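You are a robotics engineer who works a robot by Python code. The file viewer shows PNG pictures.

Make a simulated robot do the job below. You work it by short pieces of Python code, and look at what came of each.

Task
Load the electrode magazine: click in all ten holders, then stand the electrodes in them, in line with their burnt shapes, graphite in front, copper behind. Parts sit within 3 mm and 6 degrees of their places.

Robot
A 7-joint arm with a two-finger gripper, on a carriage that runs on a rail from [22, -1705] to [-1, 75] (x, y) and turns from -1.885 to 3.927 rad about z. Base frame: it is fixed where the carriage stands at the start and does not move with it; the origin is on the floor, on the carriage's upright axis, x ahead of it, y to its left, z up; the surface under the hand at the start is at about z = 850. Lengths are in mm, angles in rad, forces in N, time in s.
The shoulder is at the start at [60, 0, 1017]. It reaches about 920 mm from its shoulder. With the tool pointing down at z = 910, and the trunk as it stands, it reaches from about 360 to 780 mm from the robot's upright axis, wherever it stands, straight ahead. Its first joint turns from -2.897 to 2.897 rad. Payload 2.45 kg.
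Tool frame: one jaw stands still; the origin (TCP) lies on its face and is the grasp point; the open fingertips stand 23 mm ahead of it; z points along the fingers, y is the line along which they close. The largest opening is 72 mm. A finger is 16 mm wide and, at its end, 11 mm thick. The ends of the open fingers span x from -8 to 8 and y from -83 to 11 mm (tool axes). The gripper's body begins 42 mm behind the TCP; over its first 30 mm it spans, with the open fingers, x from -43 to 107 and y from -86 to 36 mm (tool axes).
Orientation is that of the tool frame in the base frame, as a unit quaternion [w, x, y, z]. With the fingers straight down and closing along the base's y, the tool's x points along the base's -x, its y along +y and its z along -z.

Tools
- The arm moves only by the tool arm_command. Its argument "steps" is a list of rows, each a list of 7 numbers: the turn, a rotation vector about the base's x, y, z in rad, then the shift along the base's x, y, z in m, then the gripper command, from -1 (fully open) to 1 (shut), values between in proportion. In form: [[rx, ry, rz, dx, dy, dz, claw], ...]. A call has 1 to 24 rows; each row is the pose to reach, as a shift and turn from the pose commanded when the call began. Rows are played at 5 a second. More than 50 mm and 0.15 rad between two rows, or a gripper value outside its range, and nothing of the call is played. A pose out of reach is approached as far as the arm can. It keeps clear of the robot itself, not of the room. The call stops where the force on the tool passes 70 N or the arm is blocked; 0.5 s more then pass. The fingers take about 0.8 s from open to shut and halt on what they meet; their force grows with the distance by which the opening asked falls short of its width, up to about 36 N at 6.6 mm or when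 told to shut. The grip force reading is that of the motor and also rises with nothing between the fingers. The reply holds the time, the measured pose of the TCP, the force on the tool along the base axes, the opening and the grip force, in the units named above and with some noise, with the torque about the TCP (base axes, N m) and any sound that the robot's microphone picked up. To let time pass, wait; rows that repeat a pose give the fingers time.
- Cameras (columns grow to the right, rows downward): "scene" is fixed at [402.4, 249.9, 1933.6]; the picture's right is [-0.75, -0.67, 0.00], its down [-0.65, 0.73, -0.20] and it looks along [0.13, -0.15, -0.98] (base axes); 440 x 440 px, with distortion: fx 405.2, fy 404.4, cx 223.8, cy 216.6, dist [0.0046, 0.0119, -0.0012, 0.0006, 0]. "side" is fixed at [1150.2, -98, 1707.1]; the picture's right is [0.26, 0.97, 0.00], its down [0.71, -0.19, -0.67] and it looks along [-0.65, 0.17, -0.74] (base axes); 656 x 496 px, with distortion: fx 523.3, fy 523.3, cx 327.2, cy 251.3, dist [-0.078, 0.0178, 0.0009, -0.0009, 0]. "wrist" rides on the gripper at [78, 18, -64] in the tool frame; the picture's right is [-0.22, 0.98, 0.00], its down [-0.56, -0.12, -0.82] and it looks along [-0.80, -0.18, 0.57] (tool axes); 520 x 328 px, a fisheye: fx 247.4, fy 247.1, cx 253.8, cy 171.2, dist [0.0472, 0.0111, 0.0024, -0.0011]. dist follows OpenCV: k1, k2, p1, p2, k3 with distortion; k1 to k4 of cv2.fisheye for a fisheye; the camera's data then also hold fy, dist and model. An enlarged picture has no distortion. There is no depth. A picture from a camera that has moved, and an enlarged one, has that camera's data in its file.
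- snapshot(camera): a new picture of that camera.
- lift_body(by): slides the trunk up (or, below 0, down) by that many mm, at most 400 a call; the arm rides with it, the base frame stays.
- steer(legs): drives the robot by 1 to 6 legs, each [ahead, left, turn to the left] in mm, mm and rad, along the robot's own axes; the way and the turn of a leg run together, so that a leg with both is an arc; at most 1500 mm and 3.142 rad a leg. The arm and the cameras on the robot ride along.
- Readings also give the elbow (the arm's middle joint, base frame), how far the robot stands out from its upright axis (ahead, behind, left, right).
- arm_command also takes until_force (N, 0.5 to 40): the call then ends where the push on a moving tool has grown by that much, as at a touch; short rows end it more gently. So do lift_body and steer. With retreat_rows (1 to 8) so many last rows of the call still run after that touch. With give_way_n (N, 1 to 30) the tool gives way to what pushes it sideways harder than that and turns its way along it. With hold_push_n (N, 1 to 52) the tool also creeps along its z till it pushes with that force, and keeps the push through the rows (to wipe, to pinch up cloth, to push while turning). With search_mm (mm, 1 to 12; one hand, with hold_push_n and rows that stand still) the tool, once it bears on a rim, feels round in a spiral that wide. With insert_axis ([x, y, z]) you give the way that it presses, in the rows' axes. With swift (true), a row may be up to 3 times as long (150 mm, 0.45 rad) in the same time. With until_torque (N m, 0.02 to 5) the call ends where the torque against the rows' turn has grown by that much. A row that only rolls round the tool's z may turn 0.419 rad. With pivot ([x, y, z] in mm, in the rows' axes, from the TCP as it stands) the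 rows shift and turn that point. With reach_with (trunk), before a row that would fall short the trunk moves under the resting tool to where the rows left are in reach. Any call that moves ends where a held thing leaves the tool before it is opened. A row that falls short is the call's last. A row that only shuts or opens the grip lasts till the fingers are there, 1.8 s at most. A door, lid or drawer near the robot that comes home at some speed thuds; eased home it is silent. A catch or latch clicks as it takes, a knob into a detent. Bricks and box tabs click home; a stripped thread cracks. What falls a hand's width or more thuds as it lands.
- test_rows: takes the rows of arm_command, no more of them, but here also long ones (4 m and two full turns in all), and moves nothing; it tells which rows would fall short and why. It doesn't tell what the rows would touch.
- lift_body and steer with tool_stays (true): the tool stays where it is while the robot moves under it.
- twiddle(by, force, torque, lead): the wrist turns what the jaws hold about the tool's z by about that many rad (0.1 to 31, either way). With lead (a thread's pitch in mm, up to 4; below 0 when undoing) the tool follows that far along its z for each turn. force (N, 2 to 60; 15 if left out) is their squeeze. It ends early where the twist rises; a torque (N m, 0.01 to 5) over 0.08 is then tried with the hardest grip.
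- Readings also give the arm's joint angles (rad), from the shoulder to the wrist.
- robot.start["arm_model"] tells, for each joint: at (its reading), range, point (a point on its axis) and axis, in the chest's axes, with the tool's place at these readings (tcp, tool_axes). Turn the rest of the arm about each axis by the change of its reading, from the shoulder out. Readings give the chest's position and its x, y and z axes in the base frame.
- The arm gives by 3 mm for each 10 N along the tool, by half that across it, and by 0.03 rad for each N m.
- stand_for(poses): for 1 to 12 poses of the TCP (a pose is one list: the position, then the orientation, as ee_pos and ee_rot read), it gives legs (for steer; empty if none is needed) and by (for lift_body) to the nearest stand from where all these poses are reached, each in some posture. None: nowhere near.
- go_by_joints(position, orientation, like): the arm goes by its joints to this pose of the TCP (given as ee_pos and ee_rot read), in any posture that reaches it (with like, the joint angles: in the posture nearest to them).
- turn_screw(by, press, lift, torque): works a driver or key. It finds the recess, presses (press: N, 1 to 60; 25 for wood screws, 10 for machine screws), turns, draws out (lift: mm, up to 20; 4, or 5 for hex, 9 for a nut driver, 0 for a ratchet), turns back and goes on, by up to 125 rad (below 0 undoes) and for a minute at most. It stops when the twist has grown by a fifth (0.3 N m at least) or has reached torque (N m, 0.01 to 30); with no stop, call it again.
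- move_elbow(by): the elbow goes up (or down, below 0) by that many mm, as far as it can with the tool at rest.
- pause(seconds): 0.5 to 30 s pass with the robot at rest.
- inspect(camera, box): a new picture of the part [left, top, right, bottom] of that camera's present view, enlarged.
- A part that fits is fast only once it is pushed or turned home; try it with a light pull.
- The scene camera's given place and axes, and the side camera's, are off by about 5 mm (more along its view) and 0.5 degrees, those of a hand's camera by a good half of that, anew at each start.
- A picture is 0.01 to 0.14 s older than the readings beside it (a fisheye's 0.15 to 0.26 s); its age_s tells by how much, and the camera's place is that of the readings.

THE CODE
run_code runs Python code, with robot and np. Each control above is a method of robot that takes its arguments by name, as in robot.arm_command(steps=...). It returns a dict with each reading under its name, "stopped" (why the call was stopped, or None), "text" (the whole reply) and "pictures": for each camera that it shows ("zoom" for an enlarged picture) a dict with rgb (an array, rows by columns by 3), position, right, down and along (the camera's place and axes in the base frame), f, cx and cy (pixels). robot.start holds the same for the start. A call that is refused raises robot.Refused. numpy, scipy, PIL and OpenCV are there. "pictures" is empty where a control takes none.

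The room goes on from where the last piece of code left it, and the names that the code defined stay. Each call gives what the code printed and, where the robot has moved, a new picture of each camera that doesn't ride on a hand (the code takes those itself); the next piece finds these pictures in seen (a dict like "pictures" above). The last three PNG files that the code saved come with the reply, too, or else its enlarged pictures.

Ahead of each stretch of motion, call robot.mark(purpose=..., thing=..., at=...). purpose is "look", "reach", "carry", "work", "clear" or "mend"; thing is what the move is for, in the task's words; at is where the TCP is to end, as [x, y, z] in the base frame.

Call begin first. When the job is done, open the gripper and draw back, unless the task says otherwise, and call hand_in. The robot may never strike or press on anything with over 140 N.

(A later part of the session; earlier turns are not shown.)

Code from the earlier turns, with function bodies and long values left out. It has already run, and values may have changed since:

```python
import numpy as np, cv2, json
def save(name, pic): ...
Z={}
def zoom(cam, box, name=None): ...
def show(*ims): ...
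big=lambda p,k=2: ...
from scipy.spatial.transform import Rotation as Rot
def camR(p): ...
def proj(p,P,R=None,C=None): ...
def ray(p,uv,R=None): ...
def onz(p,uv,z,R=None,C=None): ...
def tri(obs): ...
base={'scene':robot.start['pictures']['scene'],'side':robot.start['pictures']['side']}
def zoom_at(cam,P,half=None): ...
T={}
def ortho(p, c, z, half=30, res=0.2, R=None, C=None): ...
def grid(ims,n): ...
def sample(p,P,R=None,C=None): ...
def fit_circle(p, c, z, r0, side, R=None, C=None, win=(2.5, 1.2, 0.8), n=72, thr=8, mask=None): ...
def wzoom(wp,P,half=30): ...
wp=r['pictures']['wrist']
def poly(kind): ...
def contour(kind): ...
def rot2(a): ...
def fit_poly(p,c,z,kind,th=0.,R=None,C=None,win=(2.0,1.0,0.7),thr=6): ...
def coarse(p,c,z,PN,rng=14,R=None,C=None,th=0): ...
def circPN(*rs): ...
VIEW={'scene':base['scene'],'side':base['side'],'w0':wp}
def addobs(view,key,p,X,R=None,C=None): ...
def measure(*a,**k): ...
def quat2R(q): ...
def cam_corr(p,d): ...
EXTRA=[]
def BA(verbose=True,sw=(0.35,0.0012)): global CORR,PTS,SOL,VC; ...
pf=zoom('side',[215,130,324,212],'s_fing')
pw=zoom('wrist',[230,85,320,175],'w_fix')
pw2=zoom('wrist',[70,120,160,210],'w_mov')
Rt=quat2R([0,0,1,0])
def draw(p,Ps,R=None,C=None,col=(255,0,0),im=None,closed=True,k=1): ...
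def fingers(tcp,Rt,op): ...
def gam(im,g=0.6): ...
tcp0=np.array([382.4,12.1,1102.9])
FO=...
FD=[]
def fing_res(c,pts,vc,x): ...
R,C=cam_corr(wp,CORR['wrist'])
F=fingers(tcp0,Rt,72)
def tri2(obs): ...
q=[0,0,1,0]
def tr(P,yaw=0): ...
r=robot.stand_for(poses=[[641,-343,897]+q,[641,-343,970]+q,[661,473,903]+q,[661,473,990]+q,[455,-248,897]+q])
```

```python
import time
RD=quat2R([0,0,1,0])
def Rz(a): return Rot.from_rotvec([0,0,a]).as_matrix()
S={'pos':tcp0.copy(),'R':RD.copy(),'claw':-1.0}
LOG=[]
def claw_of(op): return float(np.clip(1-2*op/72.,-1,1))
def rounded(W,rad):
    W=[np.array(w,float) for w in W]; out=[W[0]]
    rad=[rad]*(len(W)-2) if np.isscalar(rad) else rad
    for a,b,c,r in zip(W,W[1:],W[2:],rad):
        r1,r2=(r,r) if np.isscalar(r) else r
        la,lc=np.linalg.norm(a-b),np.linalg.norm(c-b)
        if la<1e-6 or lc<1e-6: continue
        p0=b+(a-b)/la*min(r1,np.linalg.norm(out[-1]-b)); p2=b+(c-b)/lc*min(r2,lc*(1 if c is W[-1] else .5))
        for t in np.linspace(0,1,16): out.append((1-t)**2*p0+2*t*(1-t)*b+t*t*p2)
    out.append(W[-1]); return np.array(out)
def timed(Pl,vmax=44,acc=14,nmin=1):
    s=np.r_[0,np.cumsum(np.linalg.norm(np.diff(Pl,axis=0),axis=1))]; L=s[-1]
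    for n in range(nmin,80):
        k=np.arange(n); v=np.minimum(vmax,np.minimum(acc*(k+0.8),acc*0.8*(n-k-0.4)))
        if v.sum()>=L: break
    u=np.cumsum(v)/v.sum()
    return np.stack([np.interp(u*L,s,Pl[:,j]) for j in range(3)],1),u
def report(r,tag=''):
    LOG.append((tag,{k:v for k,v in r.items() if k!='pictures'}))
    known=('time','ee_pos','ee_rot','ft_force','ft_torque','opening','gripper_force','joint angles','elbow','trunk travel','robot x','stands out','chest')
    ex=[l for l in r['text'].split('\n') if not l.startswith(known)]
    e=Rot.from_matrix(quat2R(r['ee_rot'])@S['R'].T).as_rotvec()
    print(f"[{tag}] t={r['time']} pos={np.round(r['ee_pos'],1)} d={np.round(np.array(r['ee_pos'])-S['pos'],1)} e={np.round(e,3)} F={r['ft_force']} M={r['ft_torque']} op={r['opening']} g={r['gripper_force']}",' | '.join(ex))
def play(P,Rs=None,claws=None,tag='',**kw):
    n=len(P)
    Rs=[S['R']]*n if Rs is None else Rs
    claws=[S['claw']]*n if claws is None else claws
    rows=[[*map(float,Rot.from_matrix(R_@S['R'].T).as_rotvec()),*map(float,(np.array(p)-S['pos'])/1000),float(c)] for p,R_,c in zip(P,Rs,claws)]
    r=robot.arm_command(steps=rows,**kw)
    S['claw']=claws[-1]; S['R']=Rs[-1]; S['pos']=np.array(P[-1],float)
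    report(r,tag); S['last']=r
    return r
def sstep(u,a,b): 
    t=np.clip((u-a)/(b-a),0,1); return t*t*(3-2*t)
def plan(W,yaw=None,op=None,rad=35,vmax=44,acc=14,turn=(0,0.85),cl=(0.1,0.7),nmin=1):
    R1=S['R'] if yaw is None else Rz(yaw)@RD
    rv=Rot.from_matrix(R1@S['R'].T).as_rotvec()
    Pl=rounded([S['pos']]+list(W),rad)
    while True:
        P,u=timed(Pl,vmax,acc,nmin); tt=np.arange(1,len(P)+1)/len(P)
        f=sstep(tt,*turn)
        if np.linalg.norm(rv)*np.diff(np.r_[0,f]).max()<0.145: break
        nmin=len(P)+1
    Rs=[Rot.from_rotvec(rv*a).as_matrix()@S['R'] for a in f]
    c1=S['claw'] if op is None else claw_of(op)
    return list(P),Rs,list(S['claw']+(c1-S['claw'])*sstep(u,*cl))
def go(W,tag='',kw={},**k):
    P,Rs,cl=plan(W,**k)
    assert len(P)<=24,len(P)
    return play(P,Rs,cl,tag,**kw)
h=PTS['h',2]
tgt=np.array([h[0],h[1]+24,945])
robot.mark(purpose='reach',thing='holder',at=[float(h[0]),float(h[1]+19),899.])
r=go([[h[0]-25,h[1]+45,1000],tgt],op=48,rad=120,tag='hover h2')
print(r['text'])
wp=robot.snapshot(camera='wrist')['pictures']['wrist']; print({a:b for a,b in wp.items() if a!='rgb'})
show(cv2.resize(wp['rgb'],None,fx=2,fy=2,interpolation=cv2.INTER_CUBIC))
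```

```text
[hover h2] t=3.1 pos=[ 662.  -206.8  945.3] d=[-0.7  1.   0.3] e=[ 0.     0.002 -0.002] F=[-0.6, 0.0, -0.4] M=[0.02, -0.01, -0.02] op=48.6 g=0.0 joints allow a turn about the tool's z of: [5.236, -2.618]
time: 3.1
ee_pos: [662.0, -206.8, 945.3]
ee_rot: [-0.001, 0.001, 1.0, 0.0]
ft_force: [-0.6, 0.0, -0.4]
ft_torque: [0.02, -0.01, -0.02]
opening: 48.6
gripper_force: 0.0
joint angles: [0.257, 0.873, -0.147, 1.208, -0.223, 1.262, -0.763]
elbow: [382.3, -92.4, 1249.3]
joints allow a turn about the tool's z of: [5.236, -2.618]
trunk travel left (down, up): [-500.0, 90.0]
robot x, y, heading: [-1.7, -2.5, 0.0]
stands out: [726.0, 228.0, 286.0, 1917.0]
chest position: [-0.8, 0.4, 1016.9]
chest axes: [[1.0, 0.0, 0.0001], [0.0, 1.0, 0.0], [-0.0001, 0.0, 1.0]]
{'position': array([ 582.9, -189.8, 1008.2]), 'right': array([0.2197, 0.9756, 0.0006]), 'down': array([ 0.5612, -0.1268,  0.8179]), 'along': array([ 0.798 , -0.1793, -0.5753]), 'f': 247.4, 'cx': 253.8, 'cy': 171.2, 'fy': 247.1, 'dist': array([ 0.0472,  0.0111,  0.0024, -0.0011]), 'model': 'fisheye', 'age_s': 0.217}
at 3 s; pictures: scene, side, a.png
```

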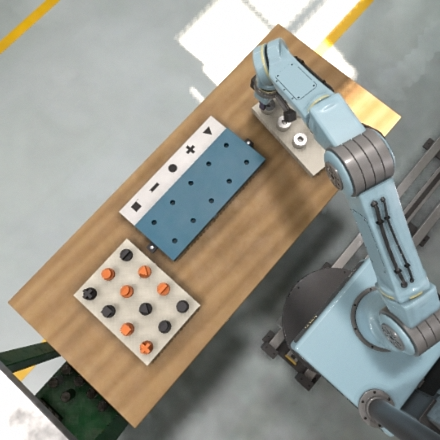

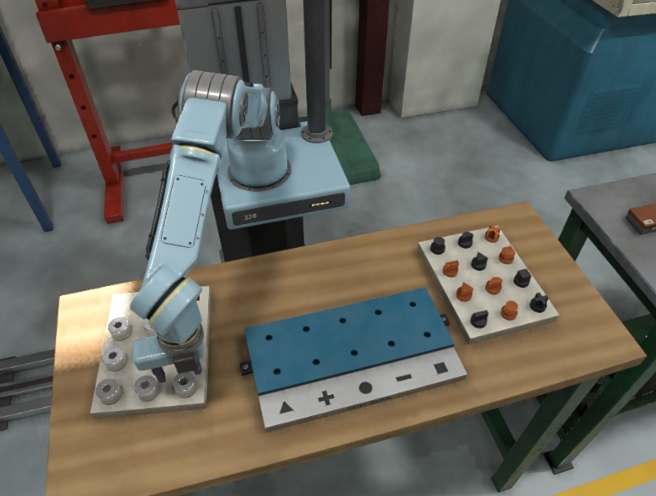

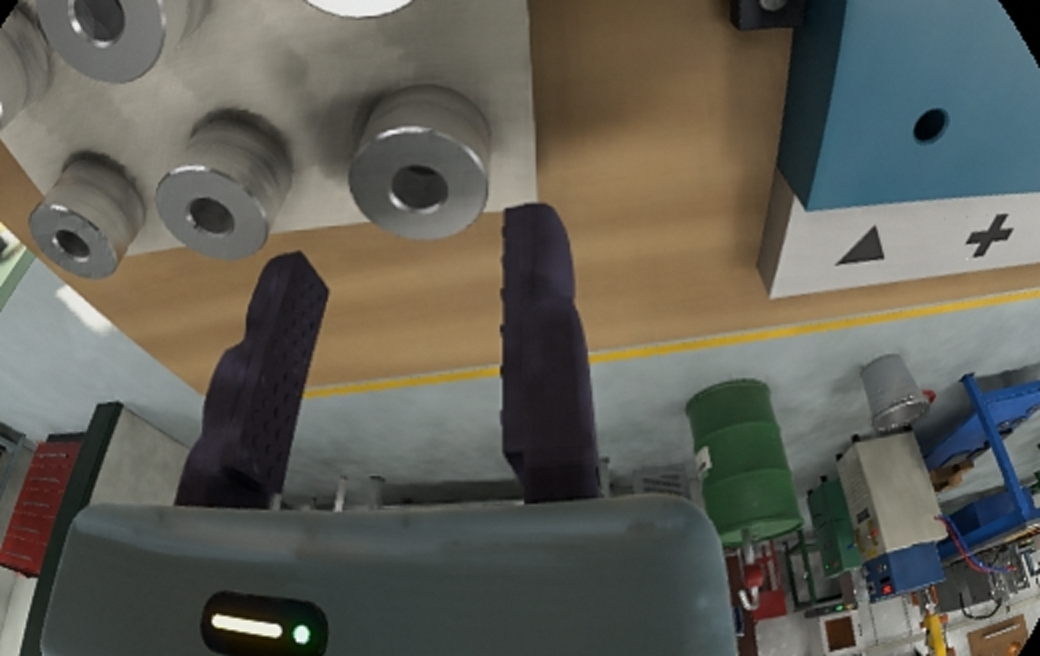

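```python
present={('h',i) for i in range(10)}|{('m',i) for i in range(10)}|{k for k in PTS if k[0]=='e'}
NV=[0]
def wfeat(wp,key,P=None,size=None,rng=4,th=0,corr=None):
    P=PTS[key] if P is None else P
    corr=CORR['wrist'] if corr is None else corr
    R,C=cam_corr(wp,corr)
    size=size or {'m':11,'h':22,'H':22,'e':19}[key[0]]
    t=np.linspace(0,2*np.pi,16); uv=proj(wp,P+size*np.c_[np.cos(t),np.sin(t),0*t],R,C); c=proj(wp,P,R,C)[0]
    qq=R@(P-C)
    if not(8<c[0]<512 and 8<c[1]<245) or np.arccos(qq[2]/np.linalg.norm(qq))>1.05: return None
    box=[int(max(0,uv[:,0].min()-3)),int(max(0,uv[:,1].min()-3)),int(min(520,uv[:,0].max()+4)),int(min(328,uv[:,1].max()+4))]
    try: p=zoom('wrist',box)
    except robot.Refused as e: return None
    R,C=cam_corr(p,corr)
    a=measure(p,key[0],key[1],P,R,C,rng=rng,th=th)
    return None if a is None else (p,R,C,a)
def look(keys=None,minq=0.7,pr=True,maxd=330):
    wp=robot.snapshot(camera='wrist')['pictures']['wrist']
    NV[0]+=1; v='w%02d'%NV[0]; VIEW[v]=wp; ims=[]; D={}
    for key in sorted(present if keys is None else keys):
        if np.linalg.norm(PTS[key]-wp['position'])>maxd: continue
        f=wfeat(wp,key)
        if f is None: continue
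        p,R,C,a=f
        if pr: print('  ',key,(a[0]-PTS[key])[:2].round(2),np.round(a[1:],2))
        ims.append(ortho(p,PTS[key],PTS[key][2],24,0.24,R,C))
        if a[1]>=minq: addobs(v,key,p,a[0],R,C); D[key]=(a[0]-PTS[key])[:2]
    return wp,ims,D
wp,ims,D=look()
BA()
R,C=cam_corr(wp,CORR['wrist']); print(PTS['h',2].round(2), C.round(2))
show(grid(ims,4))
```

```text
('h', 0) [-0.09  2.03] [0.75 8.24]
   ('h', 1) [-0.16  1.58] [0.93 8.24]
   ('h', 2) [-0.08  1.16] [0.9  8.21]
   ('h', 4) [0.07 1.48] [0.99 8.2 ]
   ('m', 0) [-0.28  0.71] [0.96 7.24]
scene [ 1.25 -1.69  3.91] [-0.15 -0.27  0.51] +- [1.39 1.43 1.26] [0.07 0.07 0.08]
side [-1.14 -0.89 -1.82] [-0.01  0.21  0.05] +- [1.19 1.03 1.31] [0.05 0.07 0.06]
wrist [ 1.06 -0.13  8.06] [-0.08 -0.14  0.07] +- [0.34 0.35 0.49] [0.07 0.08 0.07]
mag x,y,th,pitch y,pitch x,zm,zh,ze,zH [634.328  73.956   0.016  72.089  74.087 879.57  897.571 899.506 905.57 ] [0.58 0.45 0.   0.1  0.12 0.53 0.52 0.54 5.03]
scene 30 [0.06 0.15] 
side 30 [0.06 0.29] 
w0 18 [0.06 0.25] (array([ 0.13, -0.23,  0.1 ]), array([-0.02, -0.03, -0.  ]))
w01 5 [0.05 0.1 ] (array([-0.13,  0.22, -0.08]), array([0.02, 0.03, 0.01]))
[ 662.74 -231.02  897.57] [ 589.49 -190.19 1003.46]
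at 3 s; pictures: a.png
```

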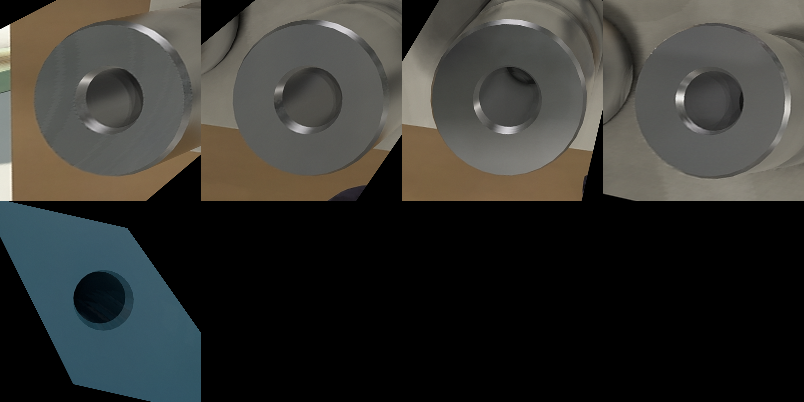

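```python
off=np.array([0.1,1.2,-0.2])  # true TCP minus commanded, as seen so far
h=PTS['h',2]
g=np.array([h[0],h[1]+19,899])-off
P,Rs,cl=plan([g+[0,2.2,14],g+[0,1.6,3],g],rad=6,acc=10)
P+= [g,g]; Rs+=[Rs[-1]]*2; cl+=[1,1]
r=play(P,Rs,cl,'grip h2')
wp=robot.snapshot(camera='wrist')['pictures']['wrist']; print(wp['position'],wp['position']-S['pos'],wp['along'])
f=wfeat(wp,('h',2)); print(f[3], PTS['h',2])
show(cv2.resize(wp['rgb'],None,fx=2,fy=2,interpolation=cv2.INTER_CUBIC),f[0],zoom_at('side',PTS['h',2]))
```

```text
[grip h2] t=5.3 pos=[ 662.6 -211.4  897.5] d=[-0.   1.8 -1.7] e=[0.002 0.002 0.   ] F=[0.0, 0.3, 0.3] M=[0.02, 0.0, -0.03] op=37.4 g=35.7 mean force: [0.17, -0.31, 0.09] | joints allow a turn about the tool's z of: [5.236, -2.618]
[ 584.3 -196.7  961.4] [-78.34354067  16.51851376  62.2       ] [ 0.7985 -0.1792 -0.5747]
(array([ 662.36734918, -231.43362438,  897.571122  ]), np.float64(0.9583333333333334), np.float64(8.190570126039113)) [ 662.74354067 -231.01851376  897.571122  ]
at 5 s; pictures: scene, side, a.png, b.png, c.png
```

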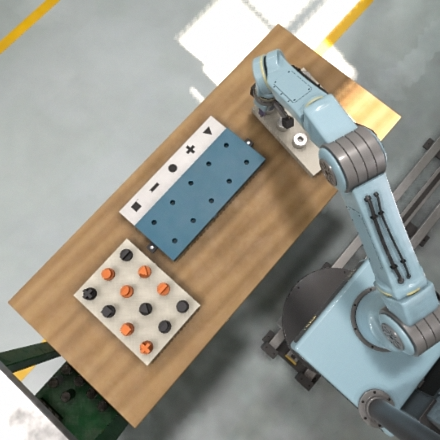

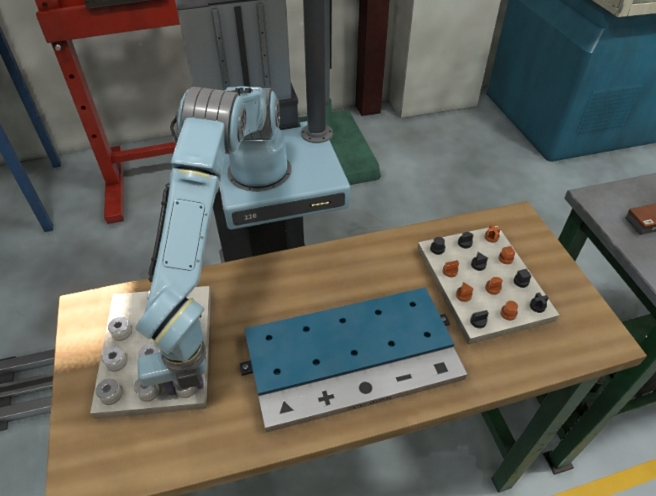

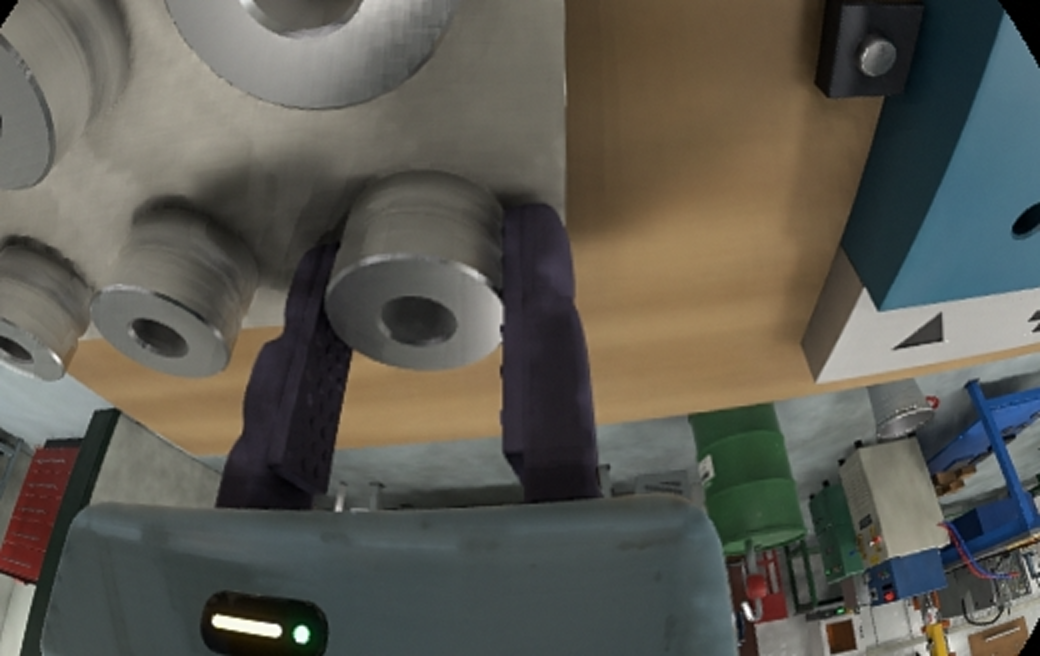

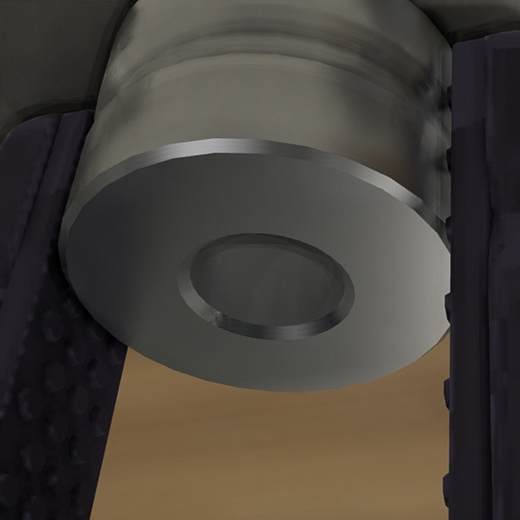

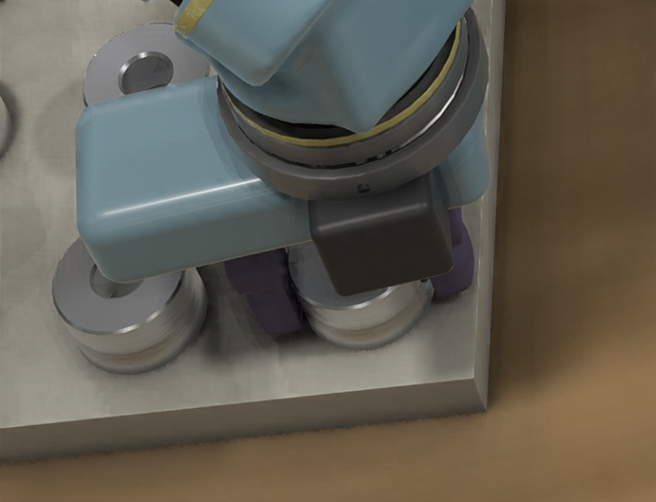

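```python
def held_in_cam(f):
    p,R,C,a=f; return R@(a[0]-C)
Hc=held_in_cam(f); print(Hc)
present.discard(('h',2))
m=PTS['m',4]
t=np.array([m[0],m[1]+19,943])-off
robot.mark(purpose='carry',thing='holder',at=[float(m[0]),float(m[1]+19),908.])
s=S['pos']
r=go([[s[0],s[1],975],[t[0],t[1],975],t],rad=[(45,70),(70,25)],tag='hover m4')
wp,ims,D=look()
print(wp['position']-S['pos'],wp['along'])
R,C=cam_corr(wp,CORR['wrist']); Hp=C+R.T@Hc
f2=wfeat(wp,('h',2),P=Hp); print(Hp,f2[3],held_in_cam(f2), PTS['m',4])
show(cv2.resize(wp['rgb'],None,fx=2,fy=2,interpolation=cv2.INTER_CUBIC),zoom_at('side',m+[0,0,25]),zoom_at('side',PTS['h',2]))
```

```text
[-18.08758897  -3.82777256  97.15008486]
[hover m4] t=9.0 pos=[669.  237.3 943.2] d=[ 0.1  0.8 -0. ] e=[0.002 0.002 0.   ] F=[-0.4, 0.6, -2.1] M=[0.04, 0.02, -0.02] op=37.4 g=36.0 joints allow a turn about the tool's z of: [4.363, -3.316]
   ('e', 0) [2.53 0.42] [0.97 0.04 0.02]
   ('m', 1) [ 2.69 -0.25] [0.97 7.27]
   ('m', 2) [ 2.65 -0.21] [0.97 7.27]
   ('m', 3) [ 2.62 -0.12] [0.94 7.26]
   ('m', 4) [2.58 0.07] [0.78 7.3 ]
[-77.73453797  18.78494964  64.2       ] [ 0.7993 -0.1784 -0.5737]
[669.36934108 220.64760615 943.65184667] (array([669.35327123, 220.64009806, 943.65184667]), np.float64(0.9305555555555556), np.float64(8.196056033887064)) [-18.09839716  -3.83583953  97.1385645 ] [669.03453797 218.71505036 879.56990355]
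at 9 s; pictures: scene, side, a.png, b.png, c.png
```

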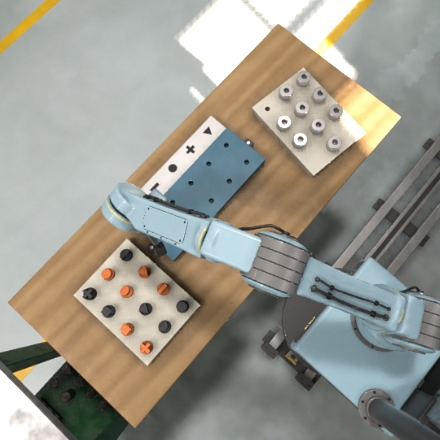

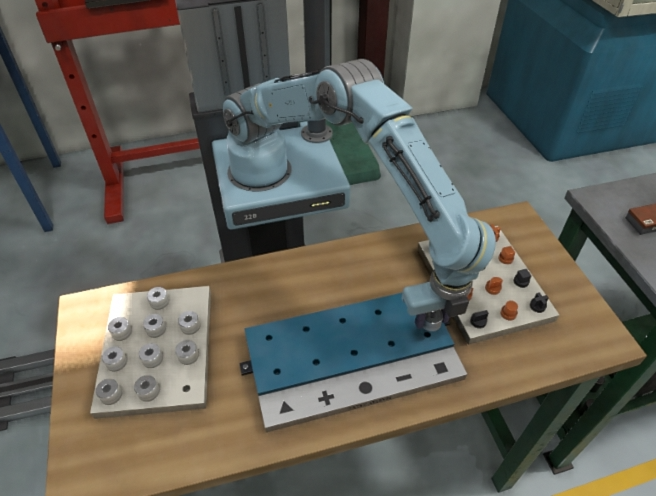

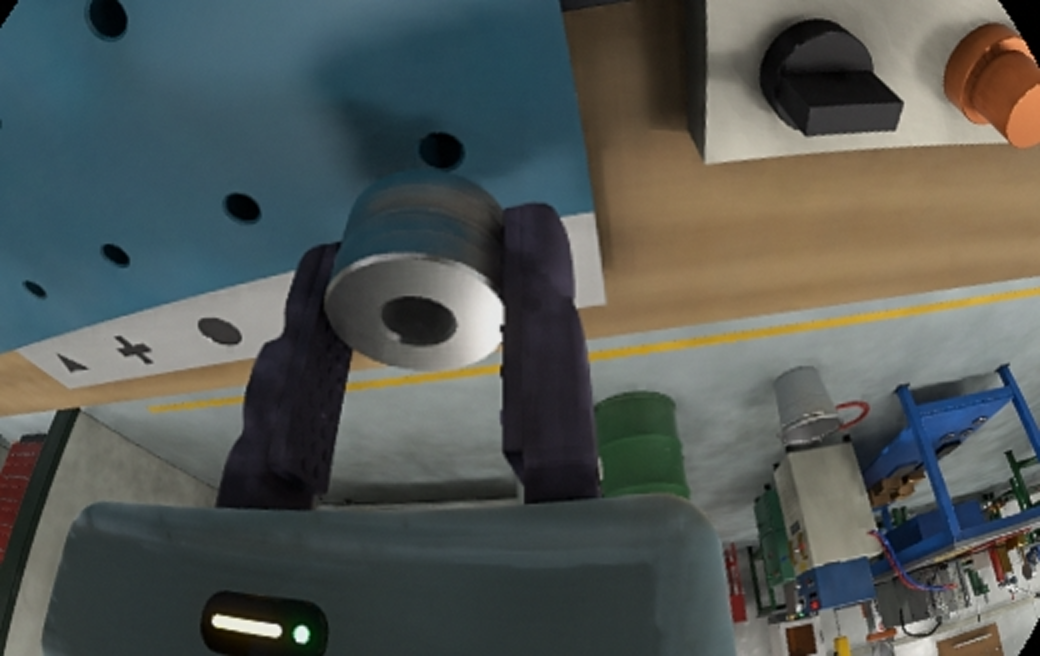

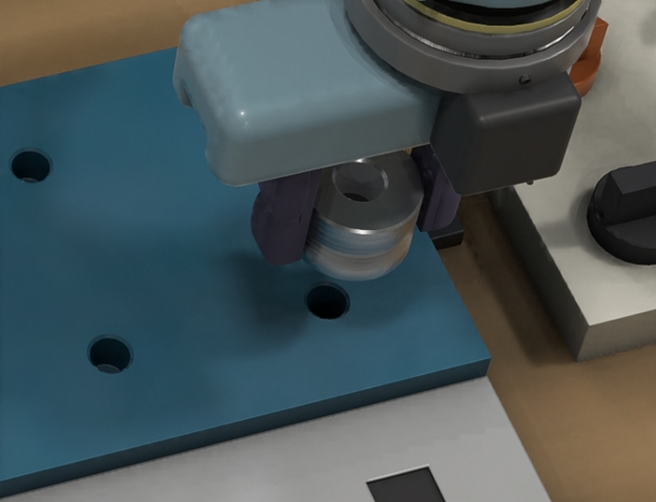

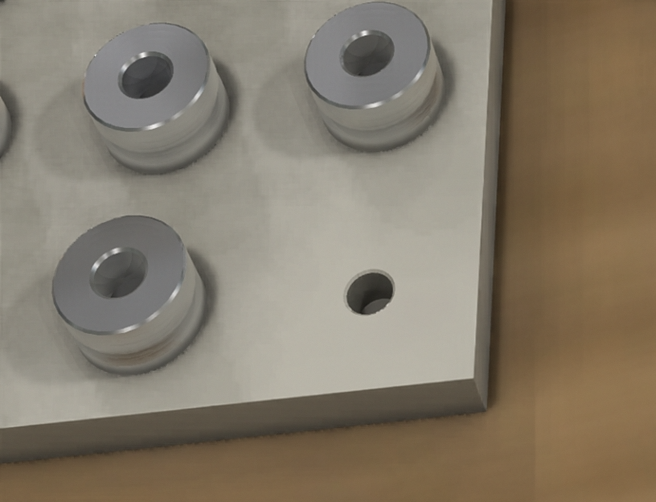

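```python
CMD={'w0':(tcp0.copy(),RD.copy()),'w01':(np.array([662.7,-207.8,945.]),RD.copy()),'w02':(S['pos'].copy(),RD.copy())}
BA(sw=(1.0,0.0015))
for v in CMD:
    R,C=cam_corr(VIEW[v],CORR['wrist']+VC[v]); print(v,(C-CMD[v][0]).round(2),R[2].round(4))
def held_fit(p,R,C,P,r_in=8.24,r_out=18.2):
    a=fit_circle(p,P,P[2],r_in,+1,R,C,win=(1.5,0.8,0.6)); b=fit_circle(p,a[0],P[2],r_out,-1,R,C,win=(1.5,0.8,0.6),thr=5)
    return a,b
R,C=cam_corr(f2[0],CORR['wrist']+VC['w02'])
Hp=C+R.T@Hc
a,b=held_fit(f2[0],R,C,Hp); print('held wrist',a,b)
ps=zoom_at('side',Hp); Rs_,Cs_=cam_corr(ps,CORR['side'])
a2,b2=held_fit(ps,Rs_,Cs_,Hp); print('held side',a2,b2)
def tri3(L):
    A=np.zeros((3,3));b=np.zeros(3)
    for C,X in L:
        d=(X-C)/np.linalg.norm(X-C); M=np.eye(3)-np.outer(d,d); A+=M; b+=M@C
    return np.linalg.solve(A,b)
print(tri3([(C,a[0]),(Cs_,a2[0])]),PTS['m',4])
for cam in ('scene','side'):
    for i in (1,4,7):
        p=T[cam,'h',i]; x,y=held_fit(p,*cam_corr(p,CORR[cam]),PTS['h',i]); print(cam,i,round(x[1],2),round(y[1],2))
show(ortho(f2[0],Hp,Hp[2],24,0.1,R,C),ortho(ps,Hp,Hp[2],24,0.1,Rs_,Cs_),cv2.resize(ps['rgb'][100:350,230:480],None,fx=3,fy=3,interpolation=cv2.INTER_CUBIC))
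```

```text
scene [ 0.44 -1.97  2.67] [-0.17 -0.28  0.39] +- [1.48 1.46 1.91] [0.07 0.07 0.1 ]
side [-2.22 -0.4  -3.75] [-0.01  0.14 -0.04] +- [1.44 1.04 2.07] [0.05 0.08 0.08]
wrist [ 1.23 -0.08  8.02] [-0.08 -0.03  0.01] +- [0.37 0.36 0.63] [0.08 0.09 0.08]
mag x,y,th,pitch y,pitch x,zm,zh,ze,zH [635.333  73.678   0.014  72.183  74.196 879.569 897.598 899.497 905.569] [0.73 0.54 0.   0.16 0.17 0.75 0.73 0.74 5.06]
scene 30 [0.06 0.16] 
side 30 [0.06 0.29] 
w0 18 [0.06 0.25] (array([0.41, 0.11, 0.23]), array([-0.01, -0.04, -0.01]))
w01 5 [0.03 0.1 ] (array([-0.7 ,  0.61,  0.26]), array([0.01, 0.02, 0.01]))
w02 5 [0.01 0.03] (array([-0.39, -0.75, -0.66]), array([-0.01,  0.04, -0.  ]))
w0 [-73.23  16.6   58.9 ] [ 0.7989 -0.1793 -0.5741]
w01 [-72.78  16.96  58.87] [ 0.7974 -0.1791 -0.5763]
w02 [-72.13  18.39  59.31] [ 0.7984 -0.1784 -0.575 ]
held wrist (array([668.24339037, 220.40172734, 943.48379989]), np.float64(8.196294527644746), np.float64(0.9583333333333334)) (array([668.23659552, 220.41085434, 943.48379989]), np.float64(17.98263301482808), np.float64(0.7916666666666666))
held side (array([669.87173805, 219.73492168, 943.48379989]), np.float64(8.276482537912344), np.float64(0.6666666666666666)) (array([670.37617338, 219.73807804, 943.48379989]), np.float64(18.06217413784284), np.float64(0.4166666666666667))
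[669.30579764 219.99570707 942.65064613] [670.38341467 218.55518973 879.56926326]
scene 1 8.25 18.13
scene 4 8.27 18.15
scene 7 8.27 18.19
side 1 8.19 18.23
side 4 8.26 18.13
side 7 8.26 18.18
at 9 s; pictures: a.png, b.png, c.png
```

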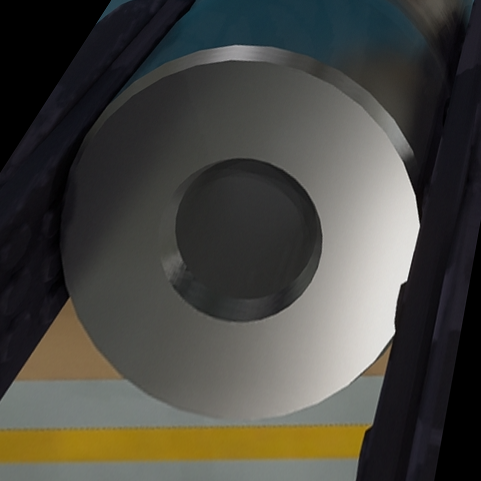

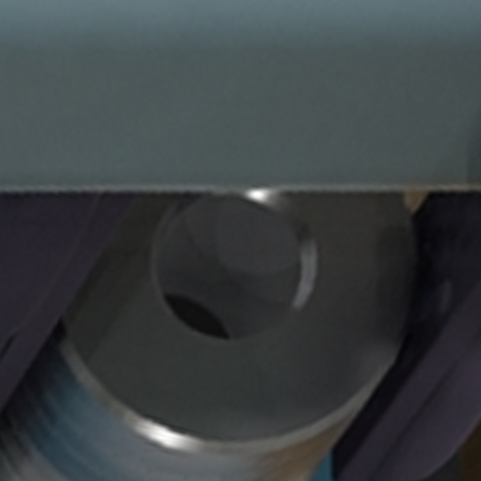

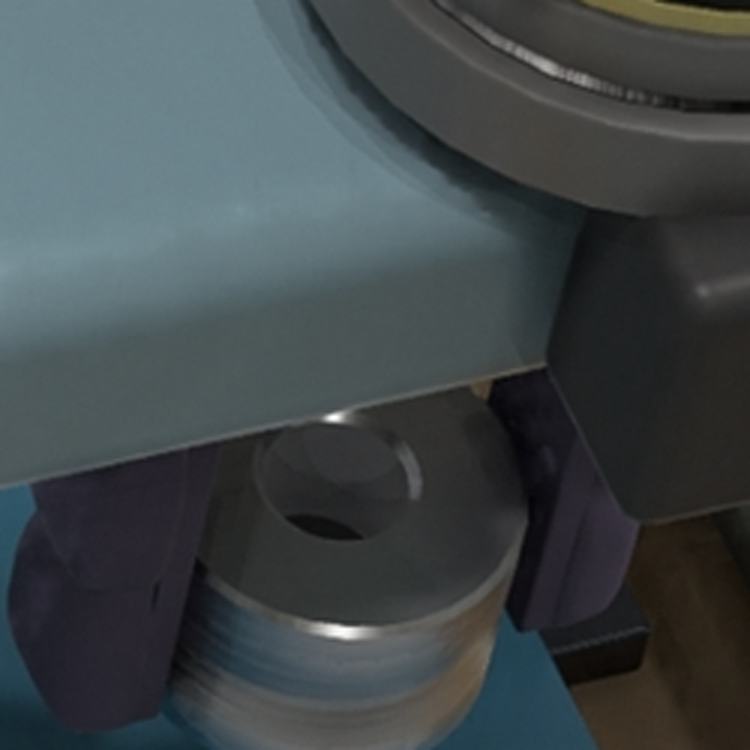

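```python
s=S['pos'].copy(); t=s+[1.2,-1.45,0]
robot.mark(purpose='work',thing='holder',at=[float(t[0]),float(t[1]),908.])
P=[t+[0,0,-z] for z in (5,10,15,19,23,27,30,33,36,38)]
r=play(P,tag='insert',until_force=10)
print(r['stopped'])
wp=robot.snapshot(camera='wrist')['pictures']['wrist']; print(wp['position'])
show(cv2.resize(wp['rgb'],None,fx=2,fy=2,interpolation=cv2.INTER_CUBIC),zoom_at('side',m+[0,0,15]))
```

```text
[insert] t=11.6 pos=[670.1 235.  911.8] d=[-0.  -0.1  6.6] e=[0.002 0.002 0.   ] F=[-0.1, -0.3, -2.7] M=[0.05, -0.04, 0.01] op=37.4 g=35.9 joints allow a turn about the tool's z of: [4.363, -3.316] | stopped in row 10: the force on the tool changed by as much as was asked; the commanded pose now lies on the row's line, as far along as the tool got
stopped in row 10: the force on the tool changed by as much as was asked; the commanded pose now lies on the row's line, as far along as the tool got
[592.4 253.  974.7]
at 12 s; pictures: scene, side, a.png, b.png
```

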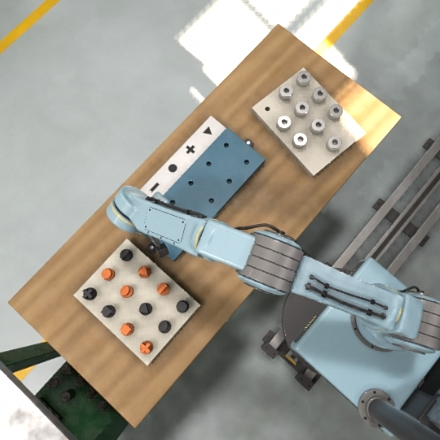

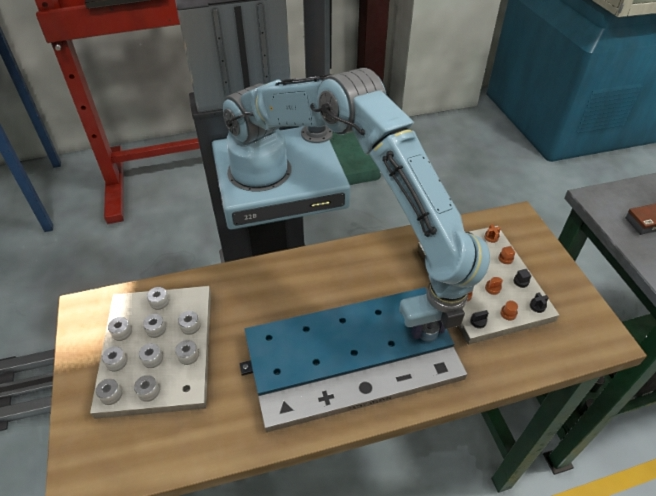

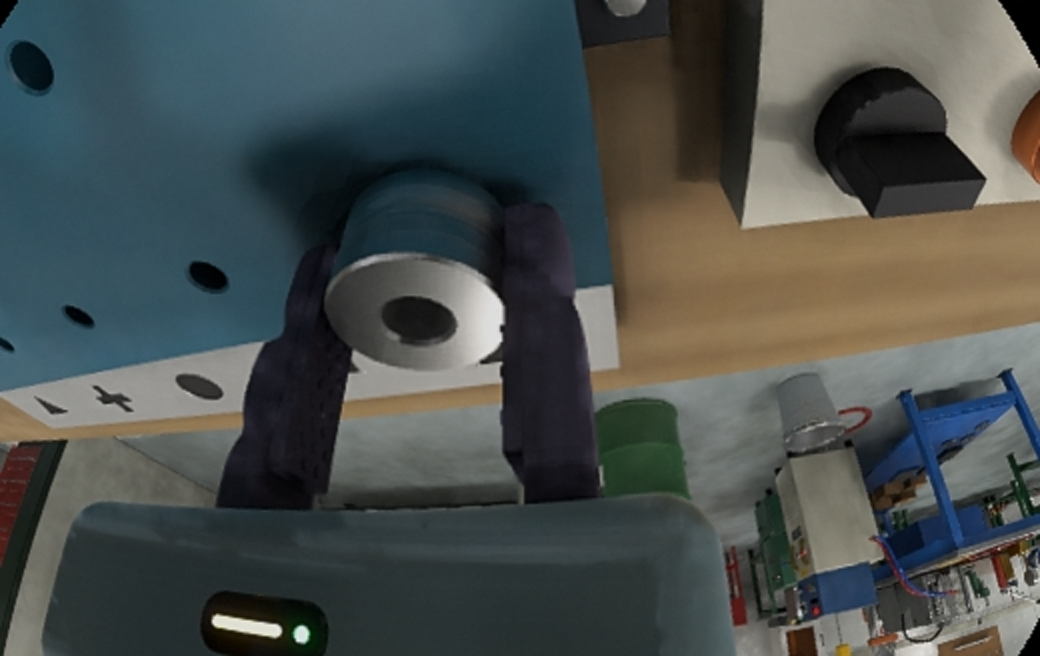

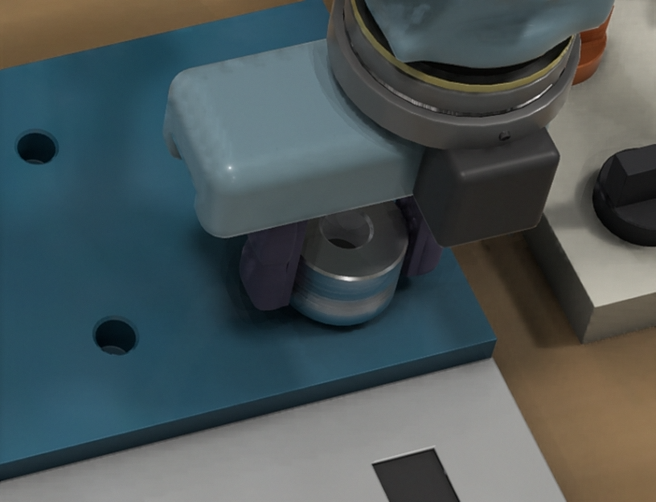

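```python
S['pos'][2]=911.5
s=S['pos'].copy()
P=[s+[0,0,-z] for z in (3,6,8,10,12,14,15)]
r=play(P,tag='press',until_force=35)
print(r['text'])
wp=robot.snapshot(camera='wrist')['pictures']['wrist']; print(wp['position'])
R,C=cam_corr(wp,CORR['wrist']); Hp=C+R.T@Hc
f3=wfeat(wp,('h',2),P=Hp); print(Hp,f3[3],held_in_cam(f3))
show(cv2.resize(wp['rgb'],None,fx=2,fy=2,interpolation=cv2.INTER_CUBIC),zoom_at('side',m+[0,0,15]))
```

```text
[press] t=13.2 pos=[671.1 236.1 906.2] d=[1.  1.  9.7] e=[-0.002 -0.002  0.002] F=[0.6, 1.6, 17.1] M=[-0.2, 0.11, 0.05] op=37.4 g=36.2 joints allow a turn about the tool's z of: [4.363, -3.316] | heard: snap
time: 13.2
ee_pos: [671.1, 236.1, 906.2]
ee_rot: [0.001, -0.001, 1.0, -0.001]
ft_force: [0.6, 1.6, 17.1]
ft_torque: [-0.2, 0.11, 0.05]
opening: 37.4
gripper_force: 36.2
joint angles: [-0.429, 0.967, -0.126, 1.133, -0.222, 1.23, -0.042]
elbow: [386.5, 143.0, 1216.5]
joints allow a turn about the tool's z of: [4.363, -3.316]
trunk travel left (down, up): [-500.0, 90.0]
robot x, y, heading: [-1.7, -2.5, 0.0]
stands out: [723.0, 228.0, 294.0, 1917.0]
chest position: [-0.5, -0.4, 1018.1]
chest axes: [[1.0, 0.0, 0.0009], [0.0, 1.0, 0.0002], [-0.0009, -0.0002, 1.0]]
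heard: snap
[591.3 253.4 969.4]
[669.61993138 218.67404419 905.99170325] (array([669.59837312, 218.67188099, 905.99170325]), np.float64(0.9305555555555556), np.float64(8.20844502410254)) [-18.09436096  -3.83957201  97.13322215]
at 13 s; pictures: scene, side, a.png, b.png
```

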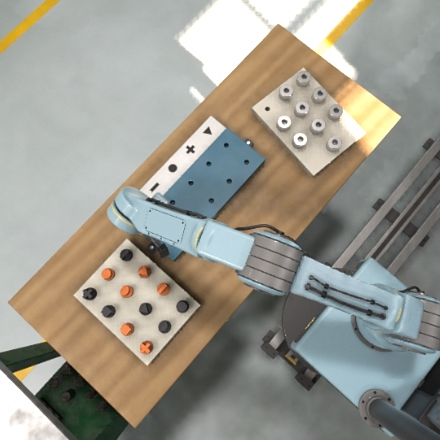

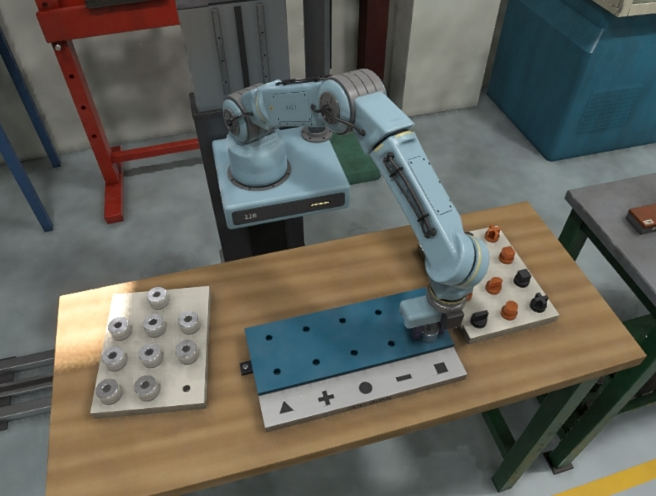

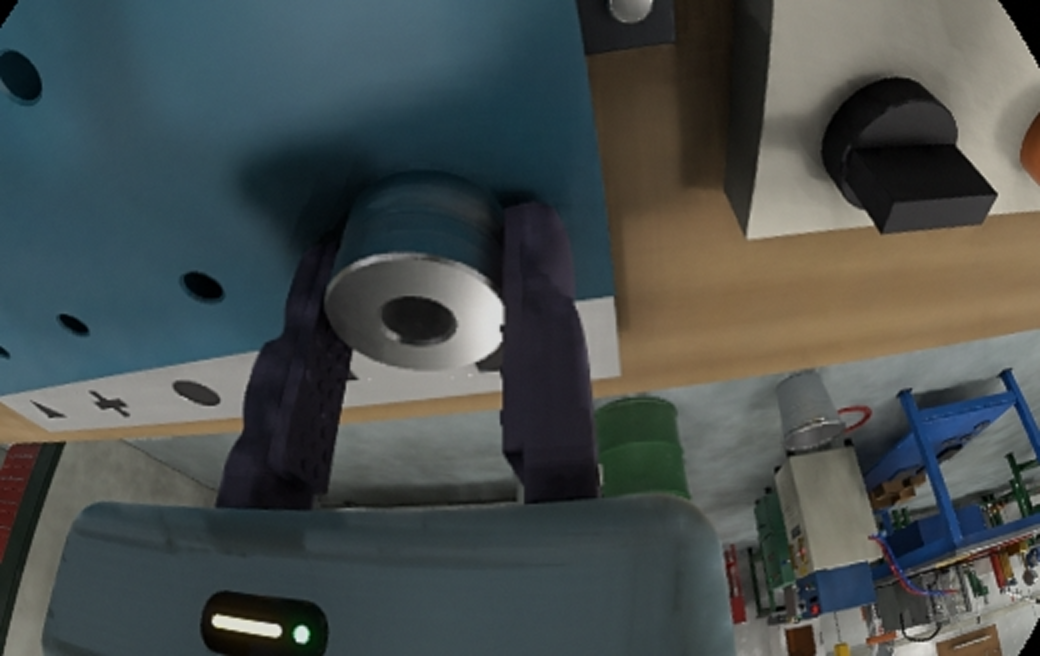

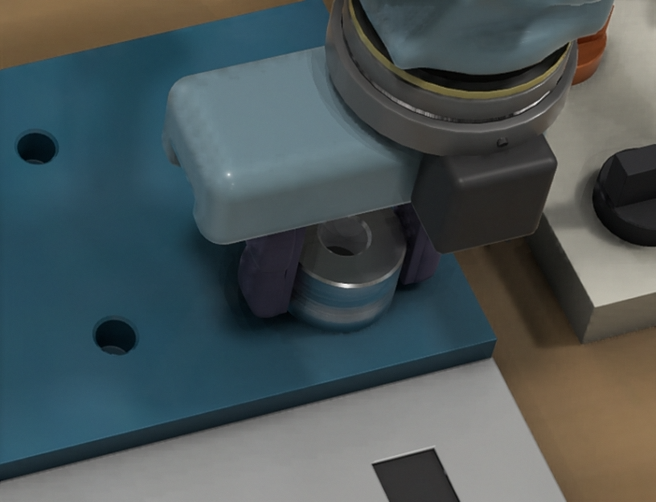

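```python
s=S['pos'].copy()
P=[np.r_[s[:2],z] for z in (903,908,910.5,910.5,910.5)]
r=play(P,tag='pull')
wp=robot.snapshot(camera='wrist')['pictures']['wrist']; print(wp['position'])
wp,ims,D=look()
```

```text
[pull] t=14.3 pos=[671.3 235.8 906.4] d=[ 1.2  0.7 -4.1] e=[0.006 0.002 0.002] F=[3.0, 0.9, -9.9] M=[0.24, -0.09, 0.07] op=37.4 g=35.9 mean force: [2.94, 2.09, -10.25] | joints allow a turn about the tool's z of: [4.363, -3.316]
[591.7 252.6 970.4]
   ('e', 0) [0.68 0.07] [0.98 0.05 0.02]
   ('m', 2) [ 0.59 -0.22] [0.97 7.24]
   ('m', 3) [ 0.63 -0.4 ] [0.97 7.27]
   ('m', 4) [2.38 4.7 ] [ 0.32 10.3 ]
at 14 s; pictures: scene, side, 172_zoom.png, 173_zoom.png, 174_zoom.png
```

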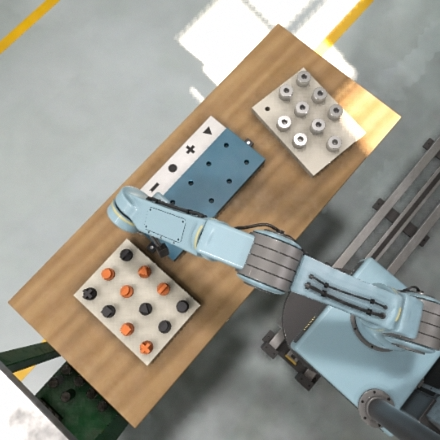

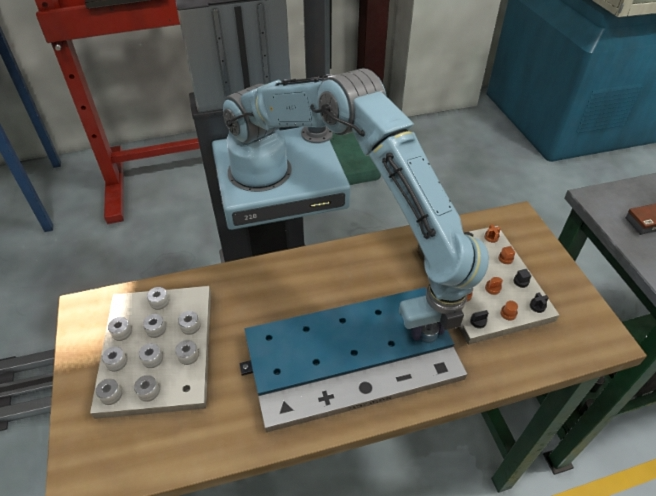

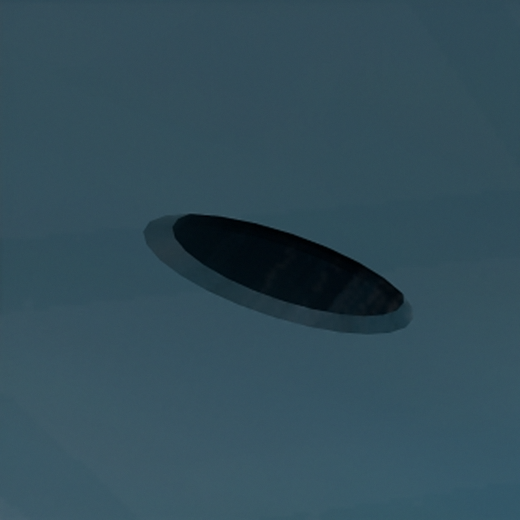

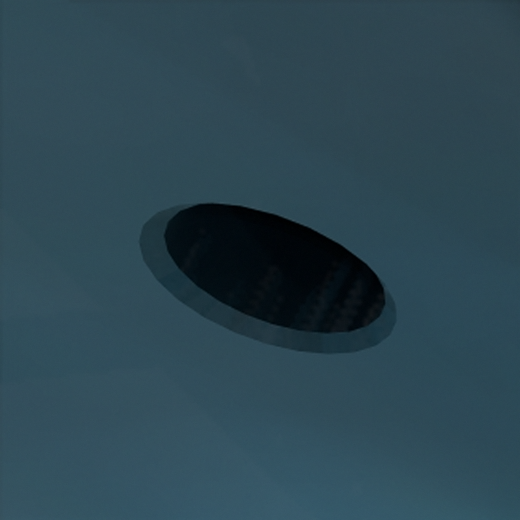

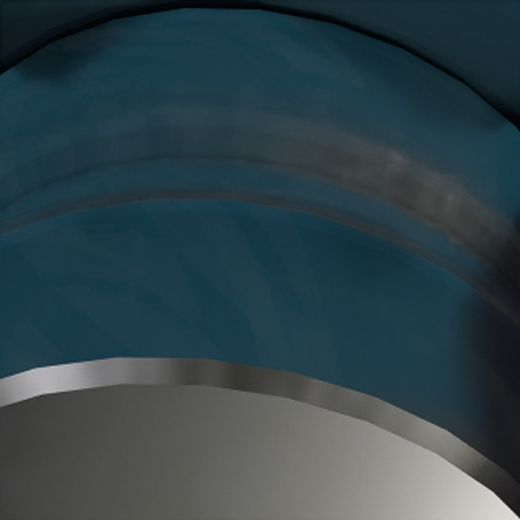

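```python
present.discard(('m',4)); present.add(('H',4))
EXTRA.append(lambda c,pts,vc,x:(x[26]-x[23]-28)/0.5)
BA(False,sw=(1.0,0.0015))
Rc0=cam_corr(VIEW['w0'],CORR['wrist']+VC['w0'])[0]
ytool=Rc0@np.array([0,1.,0])      # tool y in camera axes
Hc1=np.array([-18.097,-3.836,97.137])*1.012
YH=Hc1@ytool; print('YH',YH,PTS['h',5],PTS['m',4])
def fl(v): return [round(float(a),1) for a in v]
def release(thing,op,zrest,up=36,lean=None):
    s=S['pos'].copy(); s[2]=zrest; y=S['R'][:,1]; c=claw_of(op)
    lean=np.zeros(3) if lean is None else np.array(lean,float)
    P=[s,s,s+y*2+[0,0,2],s+y*3.5+[0,0,0.35*up],s+y*3.5+[0,0,0.75*up],s+y*3.5+[0,0,up]+lean]
    cl=[S['claw']]+[c]*5
    if abs(S['pos'][2]-zrest)<0.3: P=P[1:]; cl=cl[1:]
    robot.mark(purpose='clear',thing=thing,at=fl(P[-1]))
    return play(P,None,cl,'release')
def pick_holder(i,ztr=958,dg=np.zeros(3)):
    h=PTS['h',i]; g=np.array([h[0]-0.4,h[1]+18.2,899.5])+dg; s=S['pos']
    robot.mark(purpose='reach',thing='holder',at=fl(g))
    P,Rs,cl=plan([[s[0],s[1],ztr],[g[0],g[1]+4,ztr],g+[0,3.5,12],g+[0,2.2,2],g],rad=[(14,30),(60,32),5,2],op=46,vmax=47,acc=15)
    P+=[g,g]; Rs+=[Rs[-1]]*2; cl+=[cl[-1],1]
    assert len(P)<=24,len(P)
    r=play(P,Rs,cl,'grip h%d'%i); present.discard(('h',i)); return r
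r=release('holder',46,907.5)
r=pick_holder(5)
wp=robot.snapshot(camera='wrist')['pictures']['wrist']
show(cv2.resize(wp['rgb'],None,fx=2,fy=2,interpolation=cv2.INTER_CUBIC),zoom_at('side',PTS['H',4]))
```

```text
YH -35.02797562189962 [ 597.67641412 -222.33387958  897.66947188] [670.52302367 218.47312313 879.63650292]
[release] t=16.1 pos=[669.4 237.5 943.1] d=[-0.7 -1.1 -0.4] e=[-0.002 -0.008  0.004] F=[0.2, -0.7, 0.1] M=[-0.01, -0.02, -0.01] op=45.9 g=0.0 joints allow a turn about the tool's z of: [4.363, -3.316]
[grip h5] t=19.8 pos=[ 598.8 -204.8  899.6] d=[ 1.5 -0.7  0.1] e=[-0.004  0.002  0.002] F=[0.3, 0.8, 0.2] M=[0.02, -0.01, 0.02] op=36.9 g=35.6 mean force: [0.11, 0.69, 0.69] | joints allow a turn about the tool's z of: [5.411, -2.793]
at 20 s; pictures: scene, side, a.png, b.png
```

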